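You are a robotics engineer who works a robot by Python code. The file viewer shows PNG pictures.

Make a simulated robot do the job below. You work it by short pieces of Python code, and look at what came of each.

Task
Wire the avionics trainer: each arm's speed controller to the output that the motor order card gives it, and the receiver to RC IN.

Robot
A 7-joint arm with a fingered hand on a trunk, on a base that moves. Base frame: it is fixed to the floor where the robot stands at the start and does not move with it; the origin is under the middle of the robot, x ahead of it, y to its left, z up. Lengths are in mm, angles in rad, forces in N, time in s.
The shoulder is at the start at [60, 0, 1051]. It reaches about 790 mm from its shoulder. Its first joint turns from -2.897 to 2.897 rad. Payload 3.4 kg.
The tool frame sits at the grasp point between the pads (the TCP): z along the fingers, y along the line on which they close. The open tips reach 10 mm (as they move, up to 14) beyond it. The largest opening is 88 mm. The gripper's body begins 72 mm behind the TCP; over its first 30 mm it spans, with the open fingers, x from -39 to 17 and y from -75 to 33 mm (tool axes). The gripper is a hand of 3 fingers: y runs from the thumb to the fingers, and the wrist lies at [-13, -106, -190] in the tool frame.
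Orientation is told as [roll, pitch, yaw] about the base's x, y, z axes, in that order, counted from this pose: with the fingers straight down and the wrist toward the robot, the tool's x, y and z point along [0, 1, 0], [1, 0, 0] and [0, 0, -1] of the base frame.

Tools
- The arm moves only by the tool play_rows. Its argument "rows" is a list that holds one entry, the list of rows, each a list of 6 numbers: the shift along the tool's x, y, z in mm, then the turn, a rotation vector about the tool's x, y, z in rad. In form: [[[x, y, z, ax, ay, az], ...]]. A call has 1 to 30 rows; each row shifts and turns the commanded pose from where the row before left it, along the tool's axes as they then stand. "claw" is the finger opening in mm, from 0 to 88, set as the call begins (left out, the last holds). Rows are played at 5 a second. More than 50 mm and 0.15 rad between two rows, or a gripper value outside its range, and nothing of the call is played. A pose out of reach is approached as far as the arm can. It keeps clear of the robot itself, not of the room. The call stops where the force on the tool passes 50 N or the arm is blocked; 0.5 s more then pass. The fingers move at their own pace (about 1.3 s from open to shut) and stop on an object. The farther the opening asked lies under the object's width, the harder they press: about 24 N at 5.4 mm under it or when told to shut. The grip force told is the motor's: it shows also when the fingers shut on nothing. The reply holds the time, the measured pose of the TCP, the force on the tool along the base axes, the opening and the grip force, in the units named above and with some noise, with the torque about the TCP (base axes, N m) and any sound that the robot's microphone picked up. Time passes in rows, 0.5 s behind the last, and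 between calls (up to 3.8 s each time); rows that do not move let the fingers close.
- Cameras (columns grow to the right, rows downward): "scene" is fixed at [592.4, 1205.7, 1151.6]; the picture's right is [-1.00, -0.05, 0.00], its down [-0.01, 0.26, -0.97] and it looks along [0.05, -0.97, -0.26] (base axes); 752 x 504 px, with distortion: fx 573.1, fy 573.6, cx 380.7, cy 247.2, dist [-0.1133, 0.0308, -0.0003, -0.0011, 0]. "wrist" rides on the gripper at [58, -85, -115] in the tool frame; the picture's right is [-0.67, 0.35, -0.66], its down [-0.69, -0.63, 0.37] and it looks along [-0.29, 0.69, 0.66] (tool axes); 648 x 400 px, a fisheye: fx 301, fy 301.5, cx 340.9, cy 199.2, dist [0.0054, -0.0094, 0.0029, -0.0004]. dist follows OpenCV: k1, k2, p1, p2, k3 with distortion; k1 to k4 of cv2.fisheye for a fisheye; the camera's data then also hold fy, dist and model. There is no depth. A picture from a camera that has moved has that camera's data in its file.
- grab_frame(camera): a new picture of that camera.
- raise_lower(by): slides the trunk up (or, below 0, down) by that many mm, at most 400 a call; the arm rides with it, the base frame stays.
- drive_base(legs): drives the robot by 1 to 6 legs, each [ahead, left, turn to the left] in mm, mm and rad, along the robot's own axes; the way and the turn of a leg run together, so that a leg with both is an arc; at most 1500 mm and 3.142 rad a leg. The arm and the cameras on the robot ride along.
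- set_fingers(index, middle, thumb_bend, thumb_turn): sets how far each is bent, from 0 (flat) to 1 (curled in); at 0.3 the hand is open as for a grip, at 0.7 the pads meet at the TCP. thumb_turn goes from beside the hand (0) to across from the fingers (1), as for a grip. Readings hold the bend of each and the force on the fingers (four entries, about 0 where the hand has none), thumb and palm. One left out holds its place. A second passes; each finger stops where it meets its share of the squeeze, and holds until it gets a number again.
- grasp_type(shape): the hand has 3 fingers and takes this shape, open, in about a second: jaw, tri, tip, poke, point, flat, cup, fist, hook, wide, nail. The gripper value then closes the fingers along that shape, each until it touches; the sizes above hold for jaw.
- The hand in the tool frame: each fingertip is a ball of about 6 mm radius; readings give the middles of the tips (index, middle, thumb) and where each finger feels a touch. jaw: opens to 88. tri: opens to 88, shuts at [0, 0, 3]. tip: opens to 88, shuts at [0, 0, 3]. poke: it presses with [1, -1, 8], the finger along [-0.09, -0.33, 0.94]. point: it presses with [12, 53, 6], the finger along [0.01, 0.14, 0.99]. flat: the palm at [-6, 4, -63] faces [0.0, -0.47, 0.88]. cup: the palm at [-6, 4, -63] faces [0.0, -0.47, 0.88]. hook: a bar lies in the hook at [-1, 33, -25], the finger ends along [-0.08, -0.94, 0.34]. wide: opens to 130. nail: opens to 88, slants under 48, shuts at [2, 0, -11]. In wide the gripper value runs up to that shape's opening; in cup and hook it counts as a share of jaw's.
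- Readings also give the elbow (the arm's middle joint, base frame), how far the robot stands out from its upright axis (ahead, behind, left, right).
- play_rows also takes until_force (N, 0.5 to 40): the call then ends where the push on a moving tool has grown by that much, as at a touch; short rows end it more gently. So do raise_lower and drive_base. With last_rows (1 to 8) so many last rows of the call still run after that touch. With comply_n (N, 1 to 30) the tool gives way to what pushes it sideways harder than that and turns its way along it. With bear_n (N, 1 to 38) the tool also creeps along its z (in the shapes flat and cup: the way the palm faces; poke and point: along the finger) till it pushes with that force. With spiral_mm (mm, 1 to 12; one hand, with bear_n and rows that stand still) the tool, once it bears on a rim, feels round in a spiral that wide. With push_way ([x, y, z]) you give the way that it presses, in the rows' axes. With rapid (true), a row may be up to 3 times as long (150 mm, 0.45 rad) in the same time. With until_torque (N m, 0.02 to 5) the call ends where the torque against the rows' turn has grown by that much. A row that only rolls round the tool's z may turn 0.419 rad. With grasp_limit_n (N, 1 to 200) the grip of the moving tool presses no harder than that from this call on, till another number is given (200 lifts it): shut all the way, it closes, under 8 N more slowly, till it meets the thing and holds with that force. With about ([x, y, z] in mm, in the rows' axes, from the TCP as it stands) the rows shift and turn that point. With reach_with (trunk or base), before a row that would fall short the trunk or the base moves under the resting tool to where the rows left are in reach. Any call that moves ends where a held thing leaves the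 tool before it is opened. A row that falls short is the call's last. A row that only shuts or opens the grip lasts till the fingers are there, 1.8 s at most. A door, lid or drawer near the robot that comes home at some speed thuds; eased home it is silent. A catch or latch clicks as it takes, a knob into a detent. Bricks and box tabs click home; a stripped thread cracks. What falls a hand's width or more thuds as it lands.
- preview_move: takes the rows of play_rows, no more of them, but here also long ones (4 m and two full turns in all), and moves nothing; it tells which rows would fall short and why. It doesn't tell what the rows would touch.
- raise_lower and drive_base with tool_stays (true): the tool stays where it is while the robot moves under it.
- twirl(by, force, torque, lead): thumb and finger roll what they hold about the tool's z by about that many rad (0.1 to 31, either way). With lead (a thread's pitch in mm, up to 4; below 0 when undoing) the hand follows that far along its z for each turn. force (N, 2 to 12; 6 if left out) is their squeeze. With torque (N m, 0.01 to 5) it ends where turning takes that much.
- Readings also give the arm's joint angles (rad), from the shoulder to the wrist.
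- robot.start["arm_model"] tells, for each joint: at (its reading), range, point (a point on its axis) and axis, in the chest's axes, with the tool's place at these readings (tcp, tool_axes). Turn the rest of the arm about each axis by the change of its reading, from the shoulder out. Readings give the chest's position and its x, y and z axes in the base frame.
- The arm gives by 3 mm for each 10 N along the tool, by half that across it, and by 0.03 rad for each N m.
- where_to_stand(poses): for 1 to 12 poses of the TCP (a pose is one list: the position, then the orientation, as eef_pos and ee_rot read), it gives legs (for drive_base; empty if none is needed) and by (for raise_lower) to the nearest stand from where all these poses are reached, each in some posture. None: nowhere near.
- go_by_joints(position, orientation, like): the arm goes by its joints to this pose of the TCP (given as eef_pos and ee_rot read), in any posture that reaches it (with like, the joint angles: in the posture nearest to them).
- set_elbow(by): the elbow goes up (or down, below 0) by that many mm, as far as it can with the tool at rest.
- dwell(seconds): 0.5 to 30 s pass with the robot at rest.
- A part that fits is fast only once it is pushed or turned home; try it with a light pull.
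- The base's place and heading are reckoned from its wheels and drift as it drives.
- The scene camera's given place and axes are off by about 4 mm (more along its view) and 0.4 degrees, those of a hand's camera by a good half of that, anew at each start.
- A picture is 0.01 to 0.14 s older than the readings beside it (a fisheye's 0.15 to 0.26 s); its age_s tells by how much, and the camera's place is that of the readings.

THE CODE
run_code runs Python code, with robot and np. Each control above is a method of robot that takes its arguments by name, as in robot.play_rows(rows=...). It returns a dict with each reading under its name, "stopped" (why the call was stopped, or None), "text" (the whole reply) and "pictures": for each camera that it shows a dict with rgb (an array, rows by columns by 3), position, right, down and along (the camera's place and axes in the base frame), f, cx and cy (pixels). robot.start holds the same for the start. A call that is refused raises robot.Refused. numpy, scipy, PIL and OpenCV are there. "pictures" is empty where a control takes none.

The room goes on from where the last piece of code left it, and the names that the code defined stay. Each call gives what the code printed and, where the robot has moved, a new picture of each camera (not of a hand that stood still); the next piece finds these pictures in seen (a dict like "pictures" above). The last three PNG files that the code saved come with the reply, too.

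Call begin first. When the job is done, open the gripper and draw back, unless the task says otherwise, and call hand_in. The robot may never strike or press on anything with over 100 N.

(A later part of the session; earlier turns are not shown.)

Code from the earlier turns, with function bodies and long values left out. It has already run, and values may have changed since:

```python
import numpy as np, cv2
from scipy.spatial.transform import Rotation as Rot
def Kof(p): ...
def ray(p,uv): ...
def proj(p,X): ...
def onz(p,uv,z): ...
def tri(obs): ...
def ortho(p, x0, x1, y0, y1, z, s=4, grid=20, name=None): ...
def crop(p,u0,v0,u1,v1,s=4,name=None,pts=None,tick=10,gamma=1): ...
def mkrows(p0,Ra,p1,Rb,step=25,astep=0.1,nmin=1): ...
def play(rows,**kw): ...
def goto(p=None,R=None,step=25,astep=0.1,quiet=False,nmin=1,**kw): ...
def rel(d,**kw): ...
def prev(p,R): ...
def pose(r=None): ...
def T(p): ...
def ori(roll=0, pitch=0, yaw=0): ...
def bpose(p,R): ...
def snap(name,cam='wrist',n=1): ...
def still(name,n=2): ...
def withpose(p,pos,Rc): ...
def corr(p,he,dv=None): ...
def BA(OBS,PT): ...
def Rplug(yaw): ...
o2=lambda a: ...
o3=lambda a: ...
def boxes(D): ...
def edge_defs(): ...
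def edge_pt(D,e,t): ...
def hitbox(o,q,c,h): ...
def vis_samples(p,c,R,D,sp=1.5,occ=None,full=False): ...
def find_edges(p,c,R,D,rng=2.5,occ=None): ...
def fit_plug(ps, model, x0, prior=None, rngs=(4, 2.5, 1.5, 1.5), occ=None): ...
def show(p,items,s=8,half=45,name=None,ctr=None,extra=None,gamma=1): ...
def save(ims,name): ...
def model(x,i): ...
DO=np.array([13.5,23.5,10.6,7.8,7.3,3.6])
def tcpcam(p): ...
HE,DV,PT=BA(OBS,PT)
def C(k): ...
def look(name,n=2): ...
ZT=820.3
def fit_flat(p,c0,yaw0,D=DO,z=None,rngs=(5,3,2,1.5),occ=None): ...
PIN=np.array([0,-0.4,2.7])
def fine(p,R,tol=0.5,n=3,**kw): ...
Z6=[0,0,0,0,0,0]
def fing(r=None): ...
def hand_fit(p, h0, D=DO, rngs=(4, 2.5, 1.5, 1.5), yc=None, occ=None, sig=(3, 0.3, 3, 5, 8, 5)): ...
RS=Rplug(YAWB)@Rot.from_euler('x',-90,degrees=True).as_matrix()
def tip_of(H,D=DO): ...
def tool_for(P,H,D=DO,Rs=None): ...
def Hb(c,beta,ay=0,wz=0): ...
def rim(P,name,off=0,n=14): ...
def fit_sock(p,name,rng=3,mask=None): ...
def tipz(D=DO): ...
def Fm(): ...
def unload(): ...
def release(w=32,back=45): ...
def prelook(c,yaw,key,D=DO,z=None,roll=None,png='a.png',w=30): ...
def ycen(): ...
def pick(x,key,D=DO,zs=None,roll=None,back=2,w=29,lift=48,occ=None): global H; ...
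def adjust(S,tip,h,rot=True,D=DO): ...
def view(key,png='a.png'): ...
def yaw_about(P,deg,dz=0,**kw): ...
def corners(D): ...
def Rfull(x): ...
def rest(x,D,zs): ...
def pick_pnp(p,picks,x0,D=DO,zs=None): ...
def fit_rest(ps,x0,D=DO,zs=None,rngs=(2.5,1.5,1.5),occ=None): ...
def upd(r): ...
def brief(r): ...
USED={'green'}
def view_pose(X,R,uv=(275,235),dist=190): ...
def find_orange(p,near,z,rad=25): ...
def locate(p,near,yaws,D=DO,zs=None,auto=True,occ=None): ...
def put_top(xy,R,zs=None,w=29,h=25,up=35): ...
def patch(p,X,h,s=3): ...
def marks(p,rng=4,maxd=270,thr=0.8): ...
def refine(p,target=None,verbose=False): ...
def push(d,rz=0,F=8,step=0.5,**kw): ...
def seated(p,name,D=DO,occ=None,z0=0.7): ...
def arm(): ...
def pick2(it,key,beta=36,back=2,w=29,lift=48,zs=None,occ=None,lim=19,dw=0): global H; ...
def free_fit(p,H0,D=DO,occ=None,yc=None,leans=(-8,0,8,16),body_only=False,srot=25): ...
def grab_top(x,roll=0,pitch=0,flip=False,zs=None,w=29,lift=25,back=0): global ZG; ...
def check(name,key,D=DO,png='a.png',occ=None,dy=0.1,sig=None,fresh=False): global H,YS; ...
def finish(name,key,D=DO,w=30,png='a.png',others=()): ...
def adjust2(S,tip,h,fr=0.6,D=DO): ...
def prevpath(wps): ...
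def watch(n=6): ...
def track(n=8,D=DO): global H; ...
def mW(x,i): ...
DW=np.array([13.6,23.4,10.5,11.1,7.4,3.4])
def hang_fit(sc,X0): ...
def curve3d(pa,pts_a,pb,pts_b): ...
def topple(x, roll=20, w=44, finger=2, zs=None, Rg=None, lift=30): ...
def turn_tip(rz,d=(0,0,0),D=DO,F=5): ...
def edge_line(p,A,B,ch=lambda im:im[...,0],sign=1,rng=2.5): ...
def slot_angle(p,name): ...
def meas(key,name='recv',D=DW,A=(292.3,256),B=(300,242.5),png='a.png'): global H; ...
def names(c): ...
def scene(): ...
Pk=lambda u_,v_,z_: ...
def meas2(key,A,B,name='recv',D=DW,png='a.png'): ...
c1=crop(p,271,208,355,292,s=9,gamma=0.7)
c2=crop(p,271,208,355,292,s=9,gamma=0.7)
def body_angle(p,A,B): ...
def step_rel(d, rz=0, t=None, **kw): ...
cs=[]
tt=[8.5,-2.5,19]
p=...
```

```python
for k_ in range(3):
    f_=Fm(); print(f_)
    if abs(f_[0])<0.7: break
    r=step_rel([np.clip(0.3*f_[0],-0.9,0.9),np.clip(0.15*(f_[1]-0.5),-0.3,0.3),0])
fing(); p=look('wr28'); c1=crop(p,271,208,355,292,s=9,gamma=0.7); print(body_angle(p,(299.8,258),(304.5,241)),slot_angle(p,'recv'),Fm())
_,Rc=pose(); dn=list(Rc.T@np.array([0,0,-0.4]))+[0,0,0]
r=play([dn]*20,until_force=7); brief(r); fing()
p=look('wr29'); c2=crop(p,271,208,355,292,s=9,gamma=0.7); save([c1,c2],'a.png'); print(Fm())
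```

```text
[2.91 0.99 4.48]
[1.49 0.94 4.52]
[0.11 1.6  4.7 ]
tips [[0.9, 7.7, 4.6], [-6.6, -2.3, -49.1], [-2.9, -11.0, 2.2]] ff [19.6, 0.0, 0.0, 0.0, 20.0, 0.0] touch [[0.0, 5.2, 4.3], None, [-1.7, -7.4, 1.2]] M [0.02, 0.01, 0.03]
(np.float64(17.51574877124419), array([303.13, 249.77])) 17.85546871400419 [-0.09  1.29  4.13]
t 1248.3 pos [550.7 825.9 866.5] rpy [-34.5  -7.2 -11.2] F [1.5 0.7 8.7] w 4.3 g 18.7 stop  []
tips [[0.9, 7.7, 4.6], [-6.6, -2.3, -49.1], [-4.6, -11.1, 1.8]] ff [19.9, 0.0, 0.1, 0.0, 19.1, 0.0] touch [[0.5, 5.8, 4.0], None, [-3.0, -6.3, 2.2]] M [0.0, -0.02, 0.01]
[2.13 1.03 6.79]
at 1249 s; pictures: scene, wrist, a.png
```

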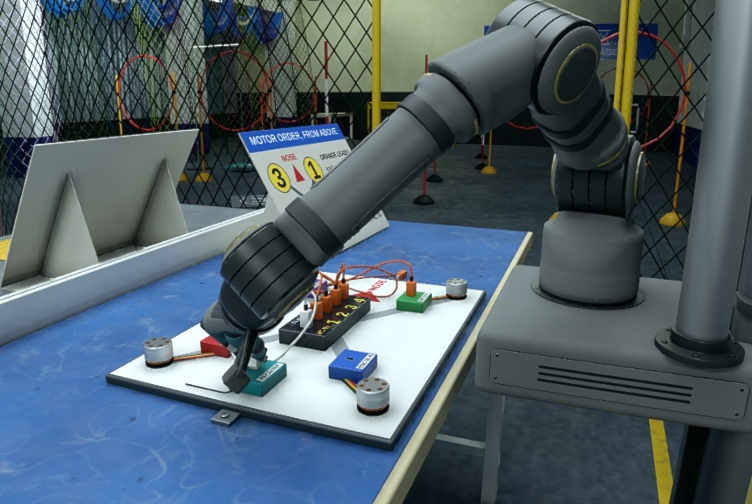

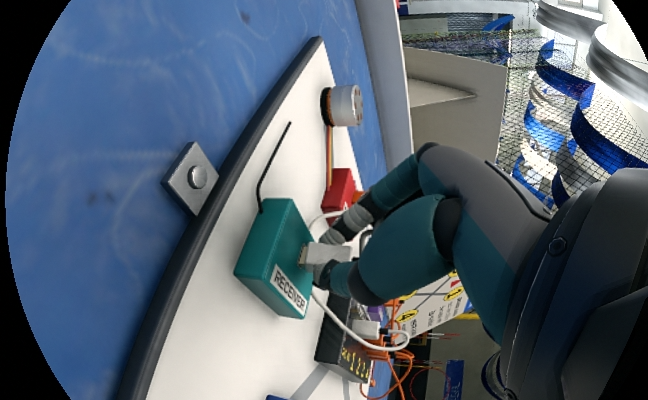

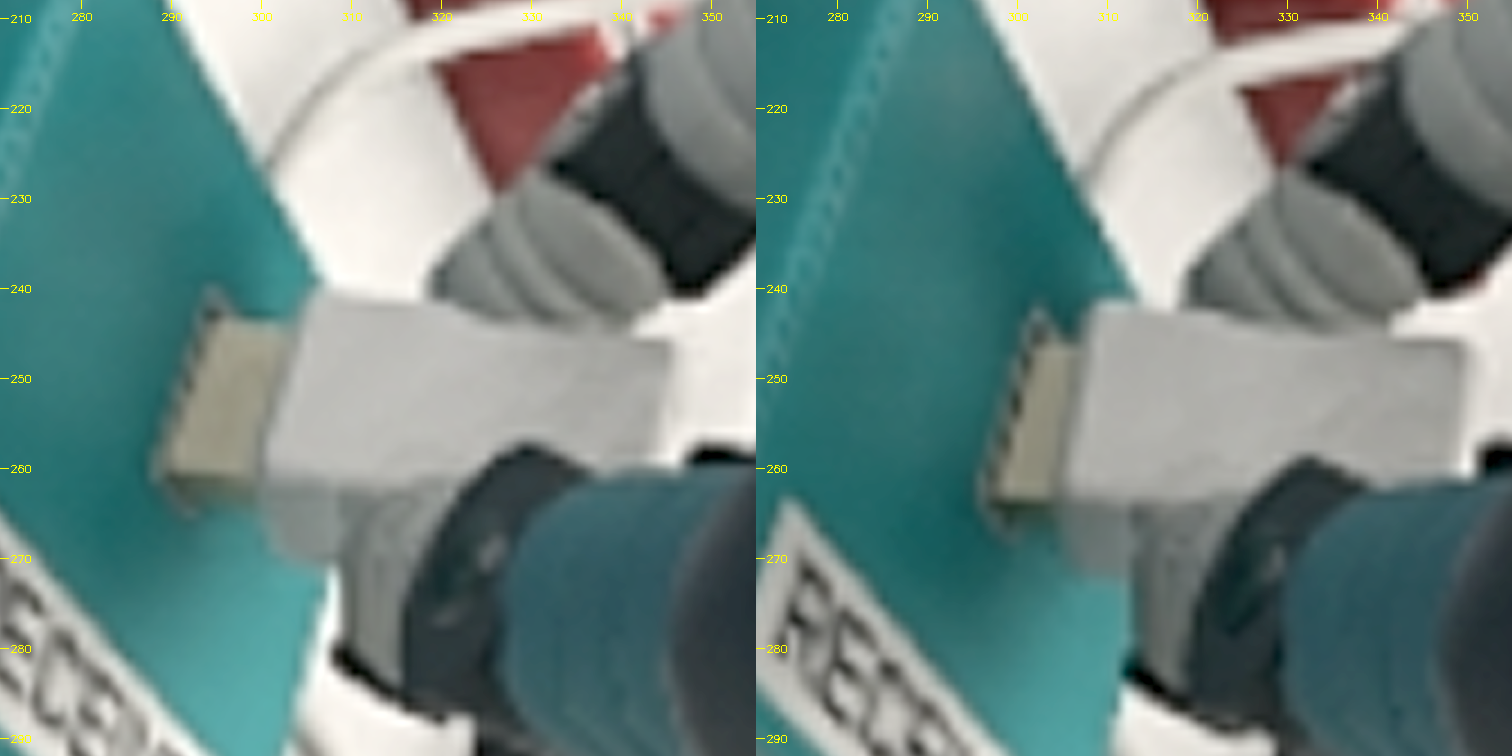

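```python
r=step_rel([0.7,0,0],rz=2,t=[7,-2.5,17]); print(Fm())
_,Rc=pose(); dn=list(Rc.T@np.array([0.03,-0.03,-0.4]))+[0,0,0]
r=play([dn]*18,until_force=6); brief(r); fing()
p=look('wr30'); crop(p,271,208,355,292,s=9,gamma=0.7,name='a.png'); print(Fm())
```

```text
[0.1  1.65 5.11]
t 1253.5 pos [552.2 827.1 862.8] rpy [-34.4  -8.5 -12.8] F [-0.6  1.3  3.6] w 3.9 g 19.2 stop stopped in row 11: the force on the tool changed by as much  ['heard: snap']
tips [[0.9, 7.7, 4.6], [-6.6, -2.3, -49.1], [-6.7, -10.9, 2.2]] ff [19.6, 0.0, 0.1, 0.0, 19.9, 0.0] touch [[0.2, 6.0, 4.0], None, [-5.1, -7.2, 2.6]] M [-0.04, 0.01, 0.0]
[1.14 1.97 4.28]
at 1255 s; pictures: scene, wrist, a.png
```

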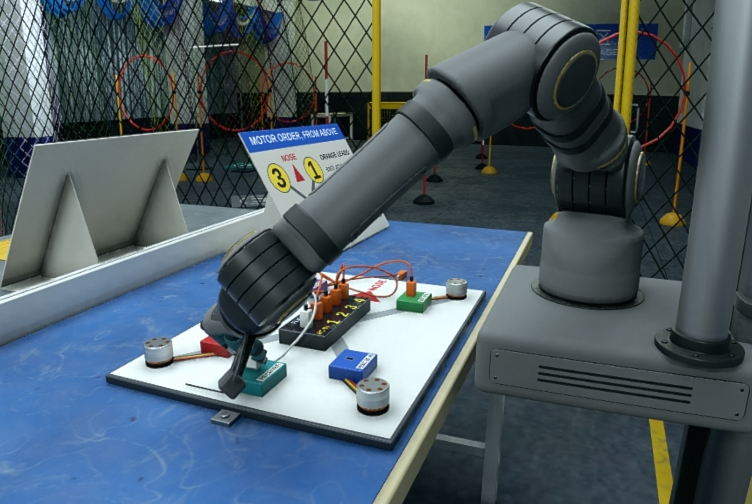

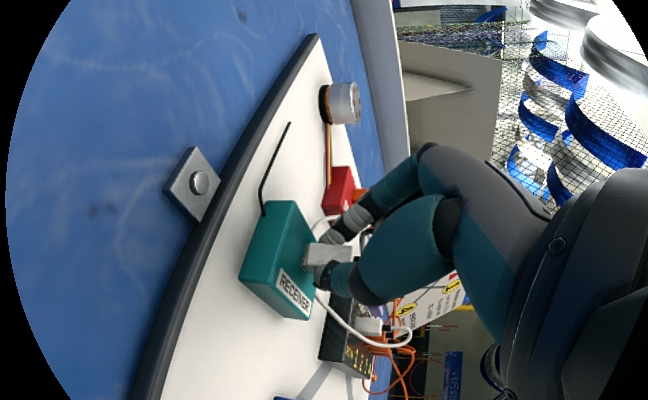

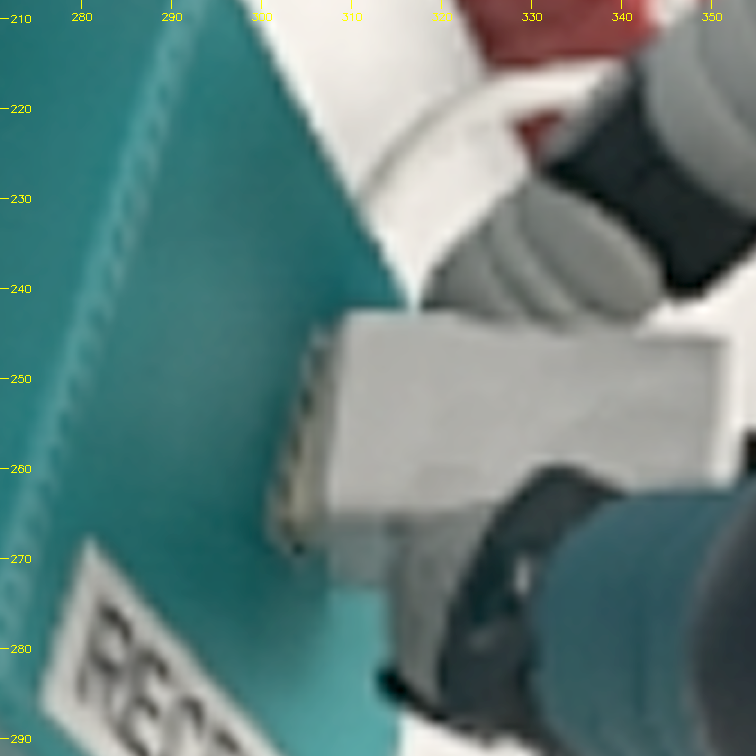

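```python
unload(); r=play([Z6]*4,claw=26); brief(r)
Rg=RS@Hb([0,0,0],32)[1].T
pg=PT['recv']+[0,0,1.5+11.7+2.0]-Rg@PIN
r=goto(pose()[0]+[0,0,4],Rg,step=2,astep=0.04,until_force=3)
r=goto(pg-Rg[:,2]*30+[0,0,8],Rg,step=6,until_force=3)
p=look('wr31',n=3); p,_=refine(p); it=seated(p,'recv',D=DW,z0=1.2)
save([show(p,[it],gamma=0.7,half=42,s=9),show(p,[],ctr=proj(p,it[0])[0],gamma=0.7,half=42,s=9)],'a.png')
```

```text
unloaded [0.29 2.14 2.09]
t 1257.4 pos [550.6 826.1 862.5] rpy [-34.4  -8.4 -12.8] F [-0.3 -0.2  0.8] w 27.9 g 0.1 stop  []
t 1259.3 pos [550.6 825.1 865.9] rpy [-31.9  -0.2  -1. ] F [ 0.4  0.2 -1.5] w 27.2 g 0.1 stop  []
t 1261.3 pos [549.6 841.7 902.6] rpy [-32.1   0.3  -1. ] F [-0.1 -0.  -1.3] w 27.2 g 0.1 stop  []
refine marks 2 d [-0.36 -0.14 -0.04] [-0.    0.01  0.  ]
recv gap 2.23 [0.22 0.02 2.23 0.13 1.97 0.24] (82, 0.25)
at 1262 s; pictures: scene, wrist, a.png
```

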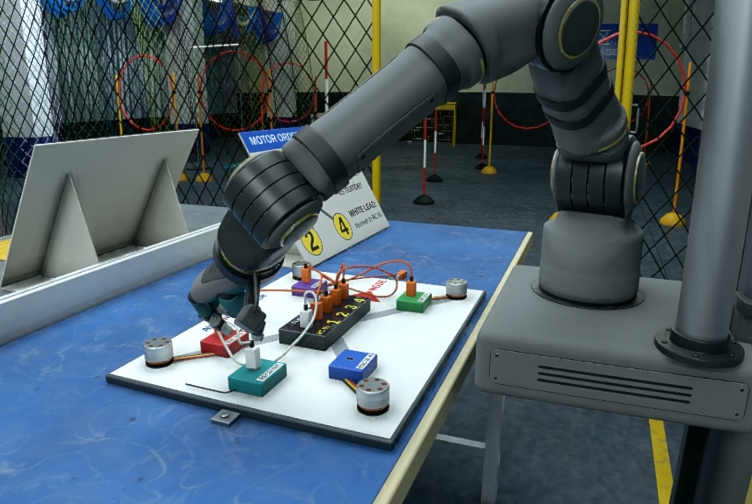

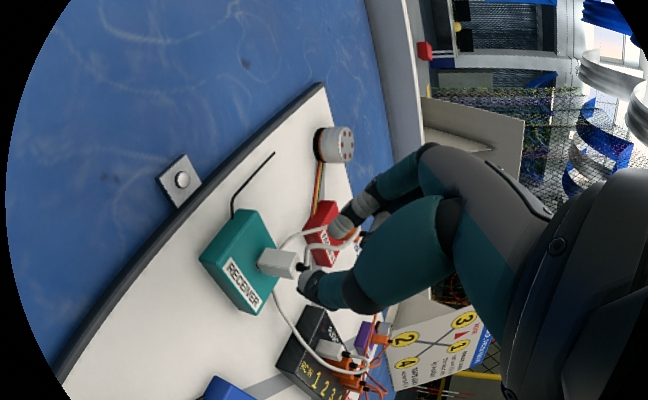

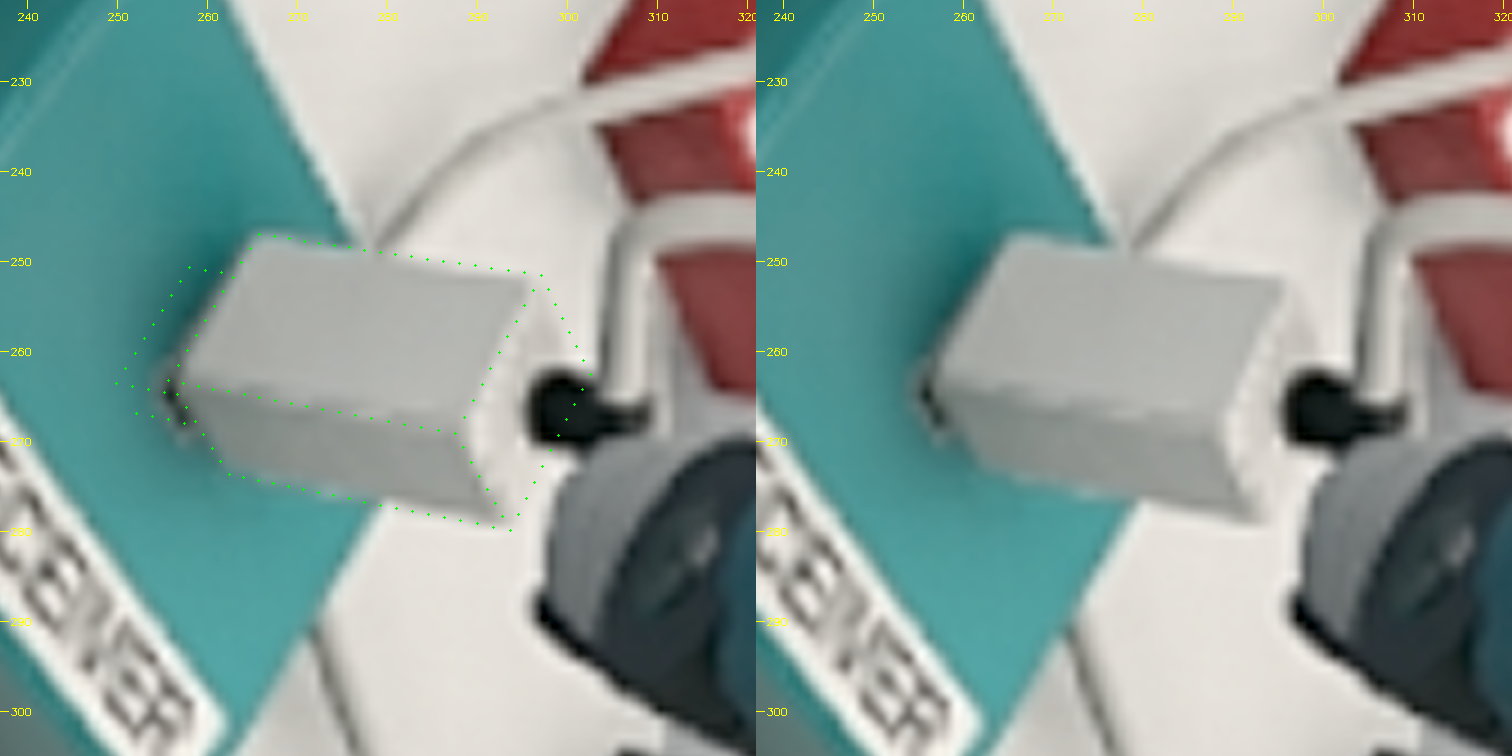

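```python
def repress(name,gap=1.0,beta=30,F=13,w=26,D=DO,tag='rp',from_above=False):
    Rg=RS@Hb([0,0,0],beta)[1].T
    pg=PT[name]+[0.4,0,gap+11.7+1.5]-Rg@PIN
    r=goto(pg-Rg[:,2]*22,Rg,step=8,claw=w,until_force=3)
    if r['stopped']: return False
    r=fine(pg,Rg,step=2.5,n=1,tol=0.7,until_force=3)
    if r['stopped']: return False
    r=play([Z6]*5,claw=0,grasp_limit_n=22); brief(r); fing()
    p=look(tag+'a'); c1=crop(p,271,208,355,292,s=9,gamma=0.7); print(Fm())
    _,Rc=pose(); dn=list(Rc.T@np.array([0,0,-0.4]))+[0,0,0]
    r=play([dn]*25,until_force=F); brief(r); fing()
    p=look(tag+'b'); c2=crop(p,271,208,355,292,s=9,gamma=0.7); save([c1,c2],'a.png'); print(Fm())
    return True
repress('recv',gap=2.0,D=DW,tag='wr32')
```

```text
t 1263.2 pos [549.8 837.7 887.6] rpy [-30.1   0.1  -0.6] F [-0.1 -0.1  0.3] w 27.2 g 0.1 stop  []
t 1266.6 pos [551.3 826.1 867.9] rpy [-30.   -0.3  -0.6] F [-0.1 -0.4  0.6] w 27.2 g 0.0 stop  []
t 1268.3 pos [551.3 826.1 868. ] rpy [-30.   -0.5  -0.7] F [-0.3  0.3 -0.6] w 7.3 g 21.7 stop  []
tips [[1.1, 7.3, 3.1], [-7.4, -3.5, -44.6], [0.5, -12.9, 2.1]] ff [20.6, 0.1, 0.0, 0.1, 20.3, 0.1] touch [[1.4, 4.8, 3.3], None, [0.5, -8.9, 2.3]] M [-0.02, -0.03, 0.0]
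[ 0.19 -0.   -0.08]
t 1275.2 pos [551.2 828.4 865.2] rpy [-30.   -0.5  -0.7] F [0.1 0.9 4.5] w 6.7 g 21.9 stop stopped in row 25: the force on the tool changed by as much  []
tips [[1.1, 7.3, 3.1], [-7.0, -2.4, -48.7], [-1.3, -12.8, 1.5]] ff [21.9, 0.0, 0.0, 0.0, 22.5, 0.0] touch [[1.0, 5.0, 3.4], None, [-1.0, -8.9, 1.9]] M [-0.02, -0.02, -0.01]
[0.62 1.51 3.85]
at 1276 s; pictures: scene, wrist, a.png
```

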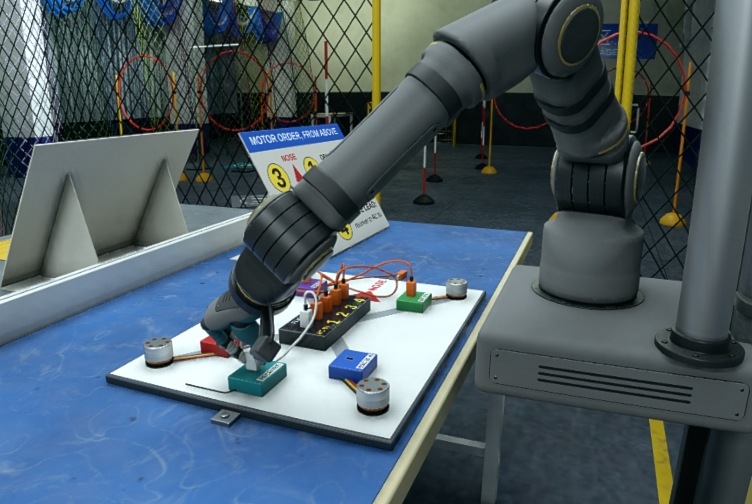

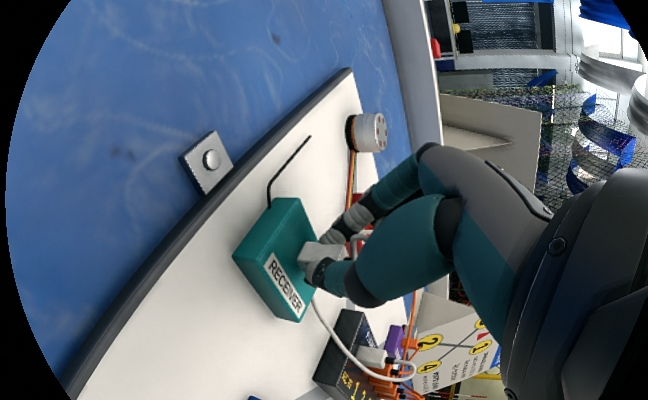

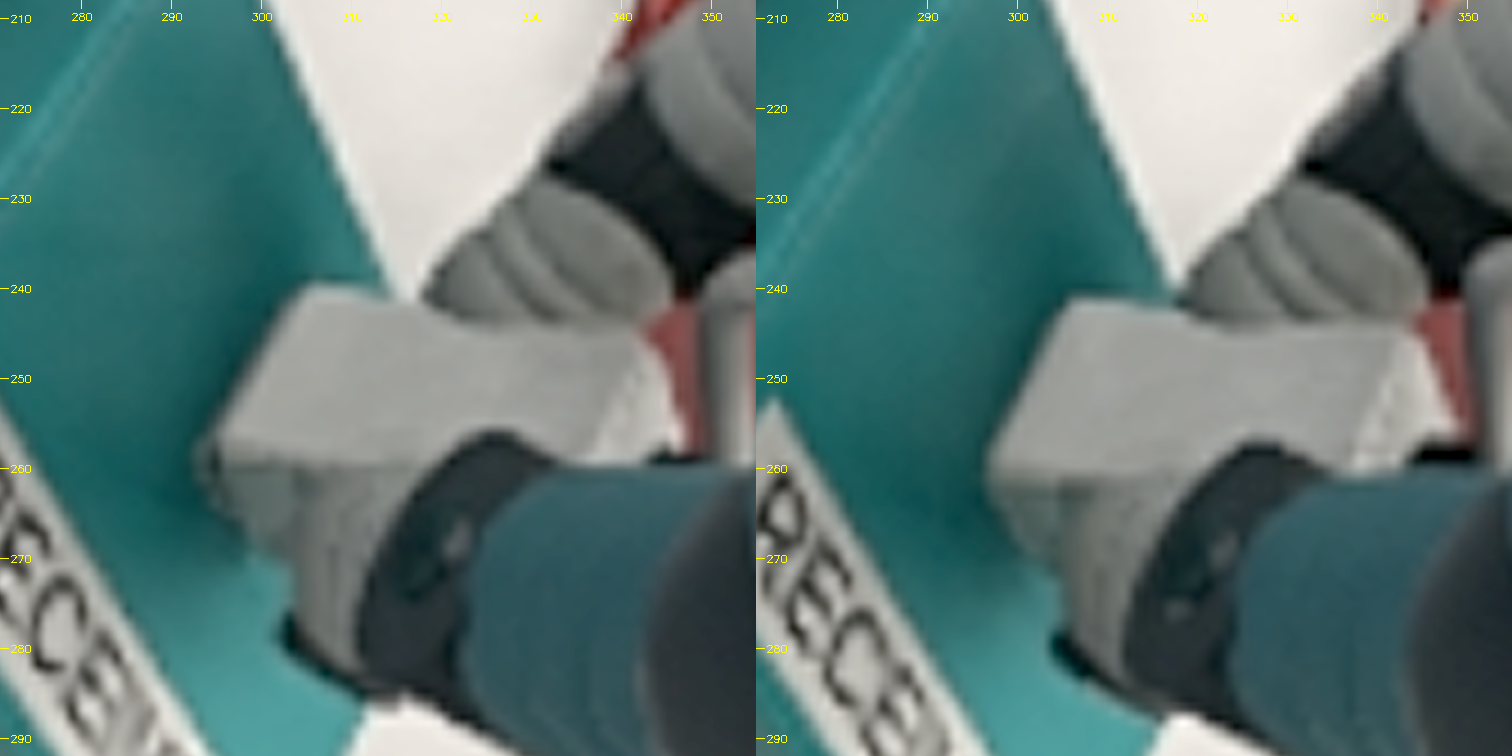

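```python
_,Rc=pose(); dn=list(Rc.T@np.array([0,-0.06,-0.4]))+[0,0,0]
r=play([dn]*18,until_force=12); brief(r); fing(); print(Fm())
USED.add('recv'); unload(); release(w=27,back=32)
p=look('wr33',n=3); p,_=refine(p); it=seated(p,'recv',D=DW,z0=0.7)
save([show(p,[it],gamma=0.7,half=42,s=9),show(p,[],ctr=proj(p,it[0])[0],gamma=0.7,half=42,s=9)],'a.png')
r=rel([0,10,75],step=10,until_force=4)
```

```text
t 1280.5 pos [551.3 827.1 864.6] rpy [-29.9  -0.4  -0.6] F [-0.4  2.4  4.2] w 6.7 g 22.1 stop stopped in row 18: the force on the tool changed by as much  []
tips [[1.1, 7.3, 3.1], [-7.0, -2.4, -48.7], [-1.3, -12.8, 1.5]] ff [22.2, 0.0, 0.1, 0.0, 22.4, 0.0] touch [[1.1, 4.7, 2.8], None, [-1.6, -8.9, 2.4]] M [-0.01, -0.02, -0.04]
[0.14 2.41 3.51]
unloaded [0.1  2.34 1.85]
t 1283.8 pos [550.5 826.2 865.5] rpy [-30.   -0.5  -0.7] F [ 0.3 -0.5 -0.2] w 29.6 g 0.2 stop  []
t 1285.5 pos [551.2 842.5 902.3] rpy [-30.   -0.4  -0.7] F [-0.4  0.4  0.2] w 29.6 g 0.1 stop  []
refine marks 2 d [-1.5   0.03 -0.59] [0.01 0.01 0.  ]
recv gap -0.4 [-0.08 -0.05 -0.4  -0.96 -1.02  0.13] (72, 0.18)
t 1289.5 pos [551.4 852.2 975.4] rpy [-30.   -0.4  -0.7] F [-0.1  0.1  0.3] w 29.6 g 0.1 stop  []
at 1290 s; pictures: scene, wrist, a.png
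```

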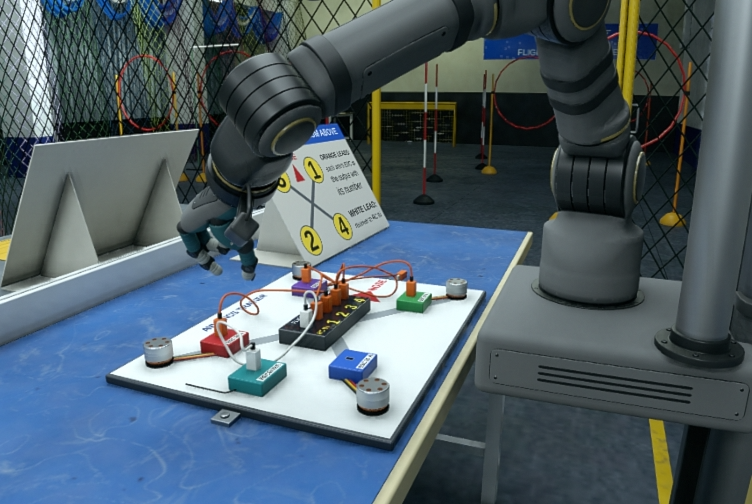

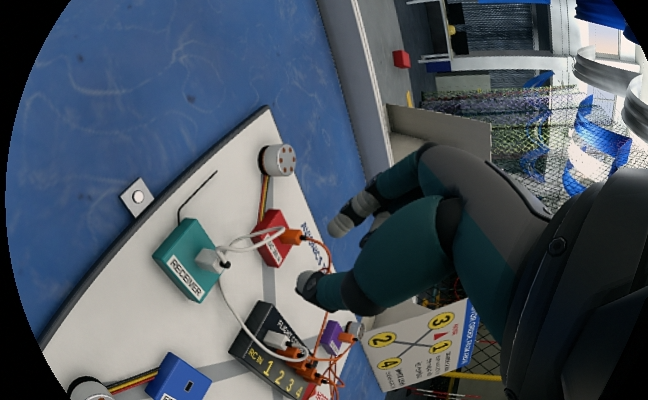

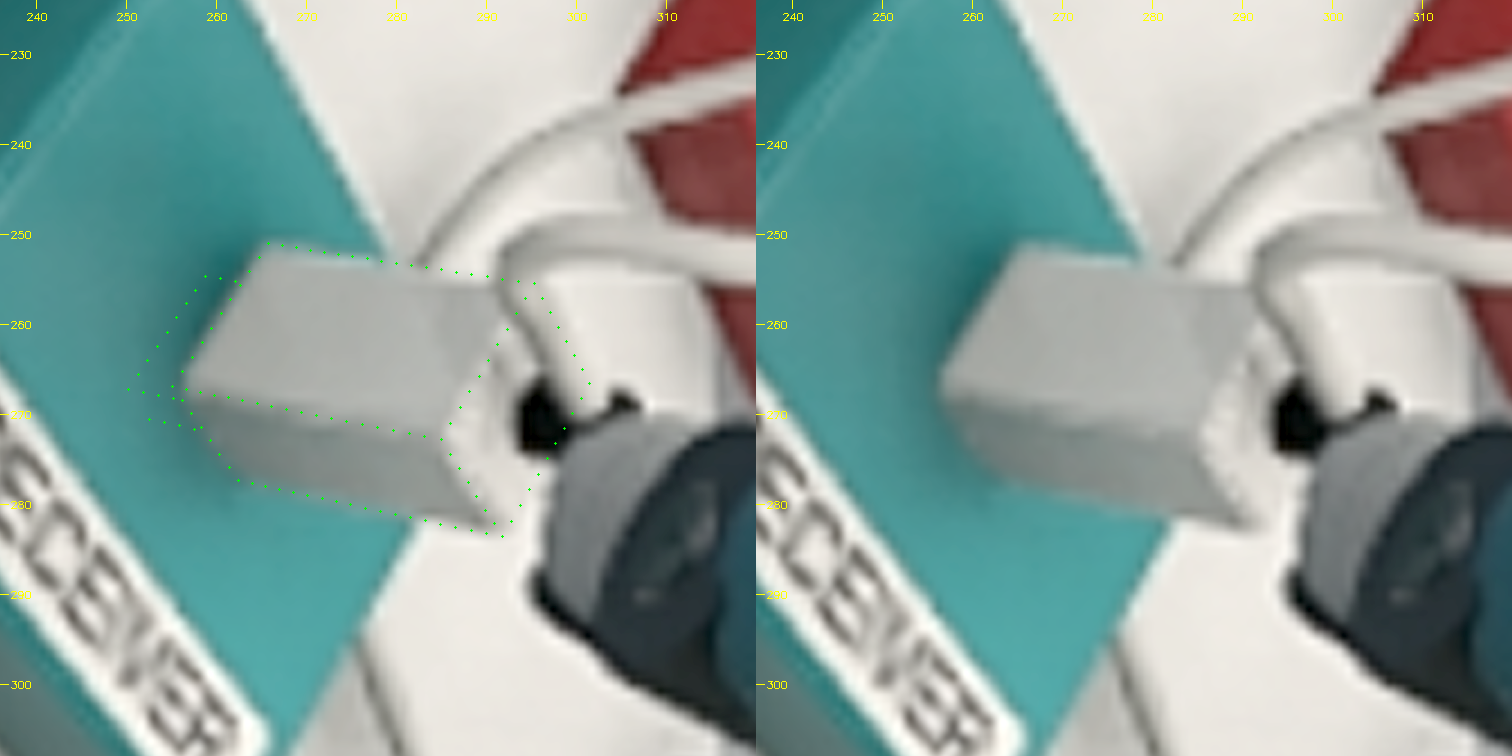

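```python
X=np.array([523,357,ZT+7]); Rg=ori(15,0,-5); pv=view_pose(X,Rg,uv=(280,230),dist=225); print(pv)
wps=[([560,700,1020],ori(-10,0,0)),([560,480,1020],ori(5,0,0)),(pv+[0,0,60],Rg),(pv,Rg)]
prevpath(wps)
for i,(p_,R_) in enumerate(wps):
    r=goto(np.array(p_,float),R_,step=25 if i<3 else 12); arm()
    if i==1: pa=look('ov1')
    if r['stopped']: break
p=look('l2a'); p,_=refine(p)
DOS=np.array([10.6,23.5,13.5,3.6,7.3,7.8])
x,it=locate(p,X,[-20,-5,10],D=DOS,zs=ZT+1.4); show(p,[it],name='a.png')
ortho(p,470,600,310,450,ZT+5,6,10,'b.png')
crop(pa,100,150,400,400,s=4,name='c.png')
```

```text
[485.32 333.   888.56]
7 every row is in reach
fingertips at the last pose, as now bent (base frame): [[582.0, 163.0, 886.0], [554.0, 155.0, 926.0], [545.0, 179.0, 887.0]]
t 1291.5 pos [ 558.3  700.5 1021.4] rpy [-9.9  0.2  0.1] F [-0.1  0.1  0.8] w 29.6 g 0.1 stop  []
q [-1.223, -0.082, -0.625, 2.105, -0.771, 0.759, 0.997] elbow [ 214.33  553.91 1321.6 ] chest z 1059.0
t 1294.2 pos [ 560.2  477.7 1020.2] rpy [ 4.8  0.1 -0. ] F [-0.5 -0.1  0.5] w 29.6 g 0.1 stop  []
q [-1.129, -0.686, -1.194, 2.213, -0.777, 0.649, 0.326] elbow [ 150.88  401.83 1270.4 ] chest z 1059.3
t 1296.9 pos [484.5 334.  947.4] rpy [15.4 -0.2 -5.1] F [-0.3 -0.6  0.1] w 29.6 g 0.2 stop  []
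q [-0.915, -1.127, -1.511, 2.15, -0.819, 0.749, -0.117] elbow [  72.72  352.76 1172.5 ] chest z 1059.3
t 1298.3 pos [486.3 334.  889.7] rpy [14.7  0.1 -5. ] F [-0.  -0.6 -0.4] w 29.6 g 0.1 stop  []
q [-0.976, -1.141, -1.695, 2.18, -0.918, 0.604, -0.133] elbow [  84.65  340.73 1163.4 ] chest z 1059.3
refine marks 4 d [-1.39  1.22  0.2 ] [0.07 0.03 0.03]
located [520.72 356.89  -7.24] (92, 0.27)
at 1299 s; pictures: scene, wrist, a.png, b.png, c.png
```

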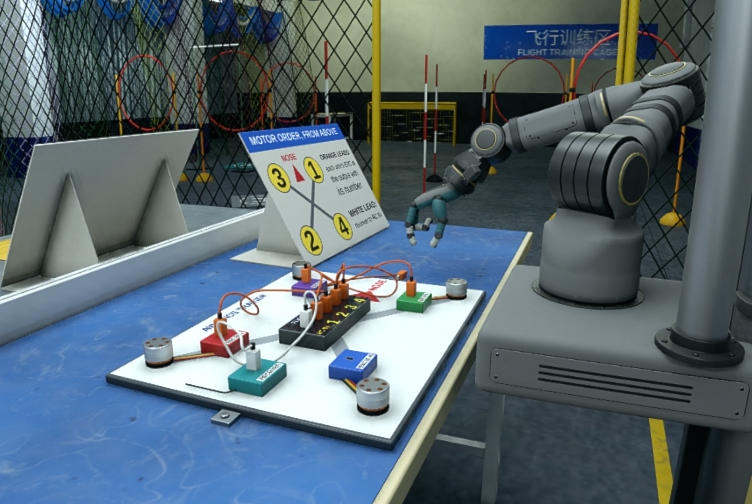

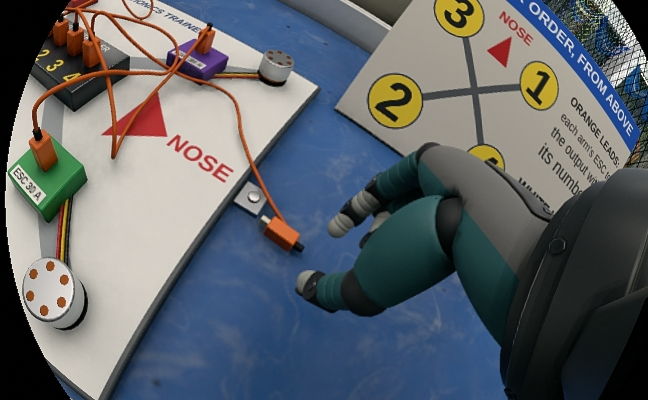

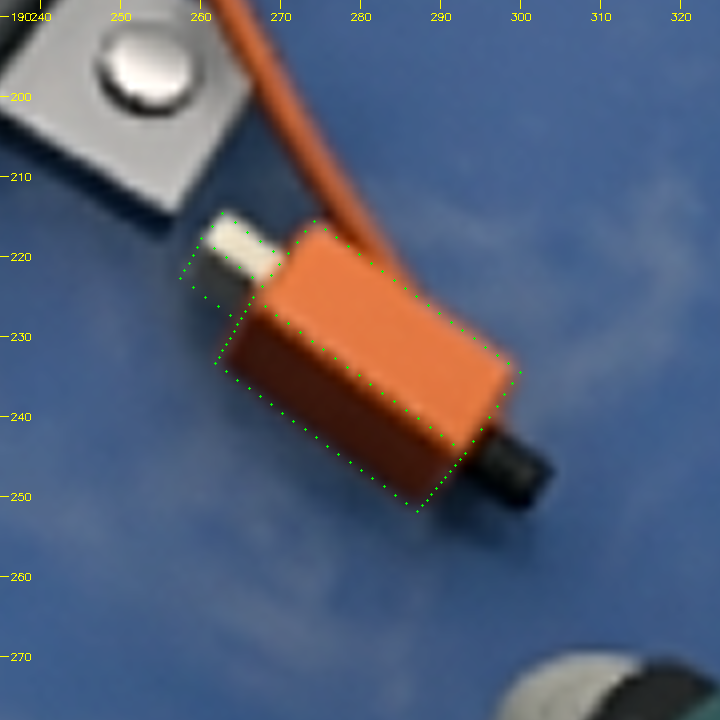

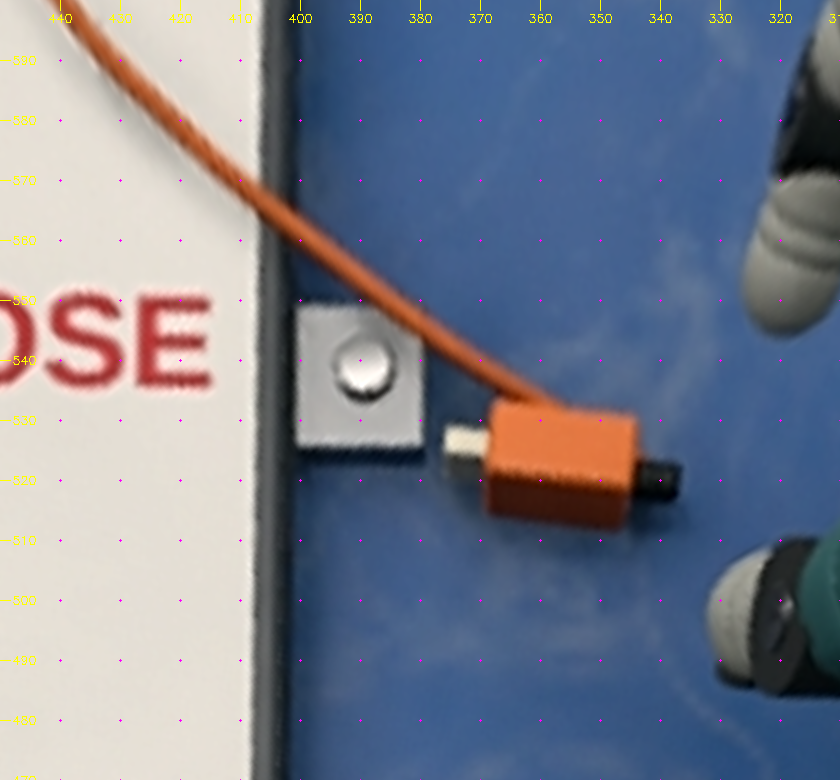

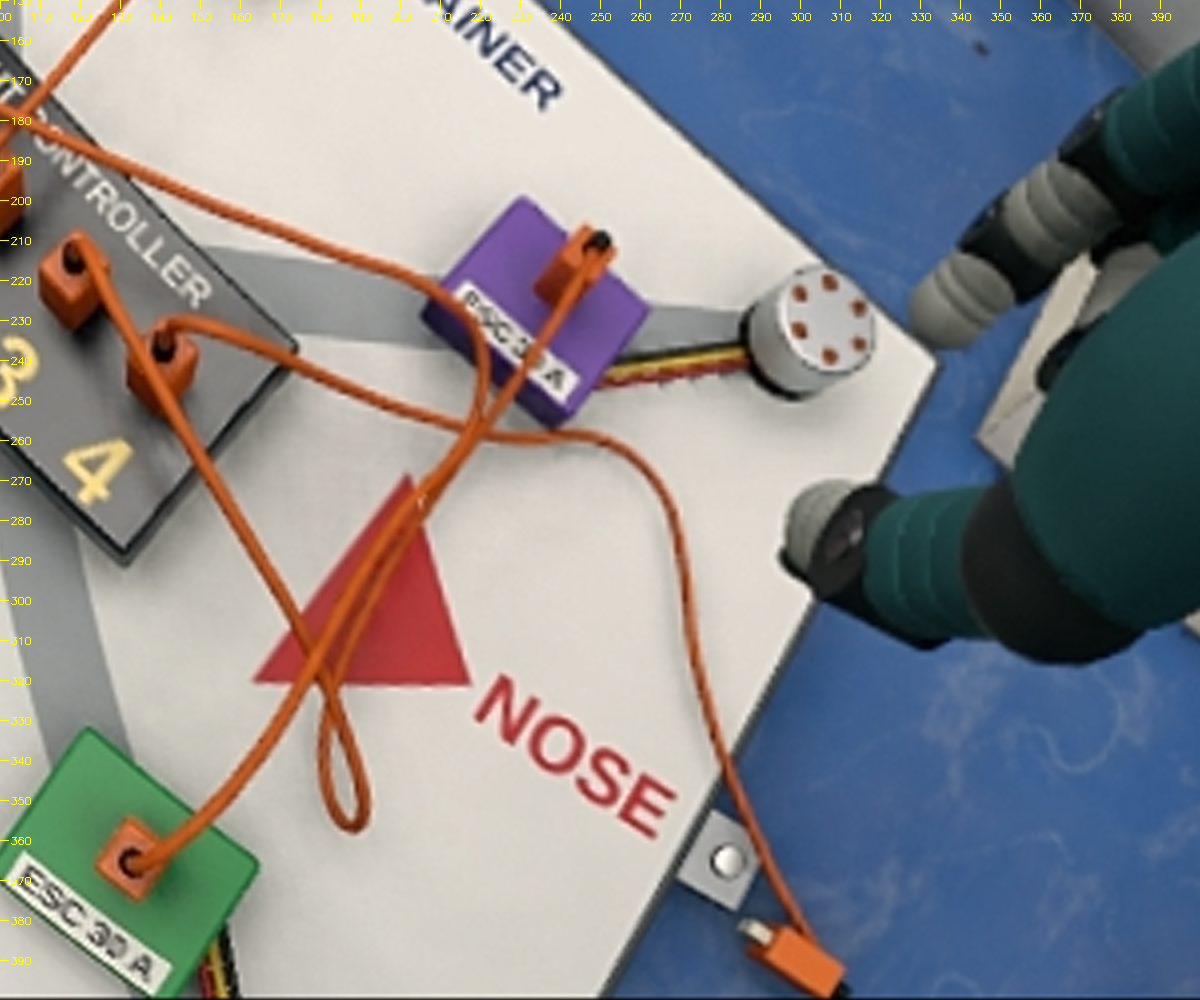

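```python
Rg=Rplug(x[2])@ori(15,0,0)
pg=np.array([x[0],x[1],ZT+10.8])+Rplug(x[2])@[0,1.5,0]-Rg@PIN
r=goto(pg+[0,0,30],Rg,step=10,claw=21,grasp_limit_n=17,until_force=4)
r=fine(pg+[0,0,10],Rg,step=6,n=1,tol=0.7,until_force=3)
r=goto(pg,Rg,step=1,until_force=2); fing(); print(pose()[0]-pg)
if pose()[0][2]-pg[2]<2:
    r=play([Z6]*5,claw=0); brief(r); fing()
    ZG=pose()[0][2]-ZT
    r=rel([0,-2,12],step=4,until_force=4); fing()
p=look('l2b'); crop(p,250,170,390,300,s=6,name='a.png')
```

```text
t 1301.3 pos [521.3 356.7 862.2] rpy [14.7  0.1 -7.3] F [ 0.1 -0.5 -0.9] w 23.2 g 0.0 stop  []
t 1303.2 pos [520.5 358.4 843.7] rpy [14.9 -0.1 -6.9] F [0.4 0.2 0.5] w 23.2 g 0.1 stop  []
t 1305.7 pos [522.9 357.8 834.1] rpy [14.8 -0.1 -7.4] F [-0.   0.1  0. ] w 23.2 g 0.2 stop  []
tips [[0.3, 16.0, 3.1], [-7.3, -3.4, -39.1], [-0.2, -16.9, 2.4]] ff [0.0, 0.0, 0.0, 0.0, 0.1, 0.1] touch None M [-0.02, -0.03, -0.01]
[1.71 0.12 0.39]
t 1308.2 pos [523.  357.8 834.2] rpy [15.  -0.1 -7.4] F [0.5 0.3 2. ] w 1.8 g 17.1 stop  []
tips [[0.5, 3.3, 2.9], [-6.7, -3.6, -47.6], [-1.7, -14.8, 2.4]] ff [17.7, 0.0, 0.0, 0.0, 17.2, 0.0] touch [[1.9, 0.1, 3.4], None, [-0.7, -12.0, 1.6]] M [0.0, -0.01, -0.03]
t 1309.6 pos [523.  355.  844.7] rpy [14.8 -0.1 -7.4] F [ 0.5 -0.8 -0.1] w 1.7 g 16.9 stop  []
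tips [[1.8, 1.7, 2.9], [-7.2, -2.8, -48.9], [-4.1, -14.8, 2.1]] ff [17.9, 0.0, 0.1, 0.1, 17.8, 0.1] touch [[0.5, -0.5, 3.3], None, [-2.7, -11.8, 1.8]] M [-0.02, -0.02, 0.0]
at 1310 s; pictures: scene, wrist, a.png
```

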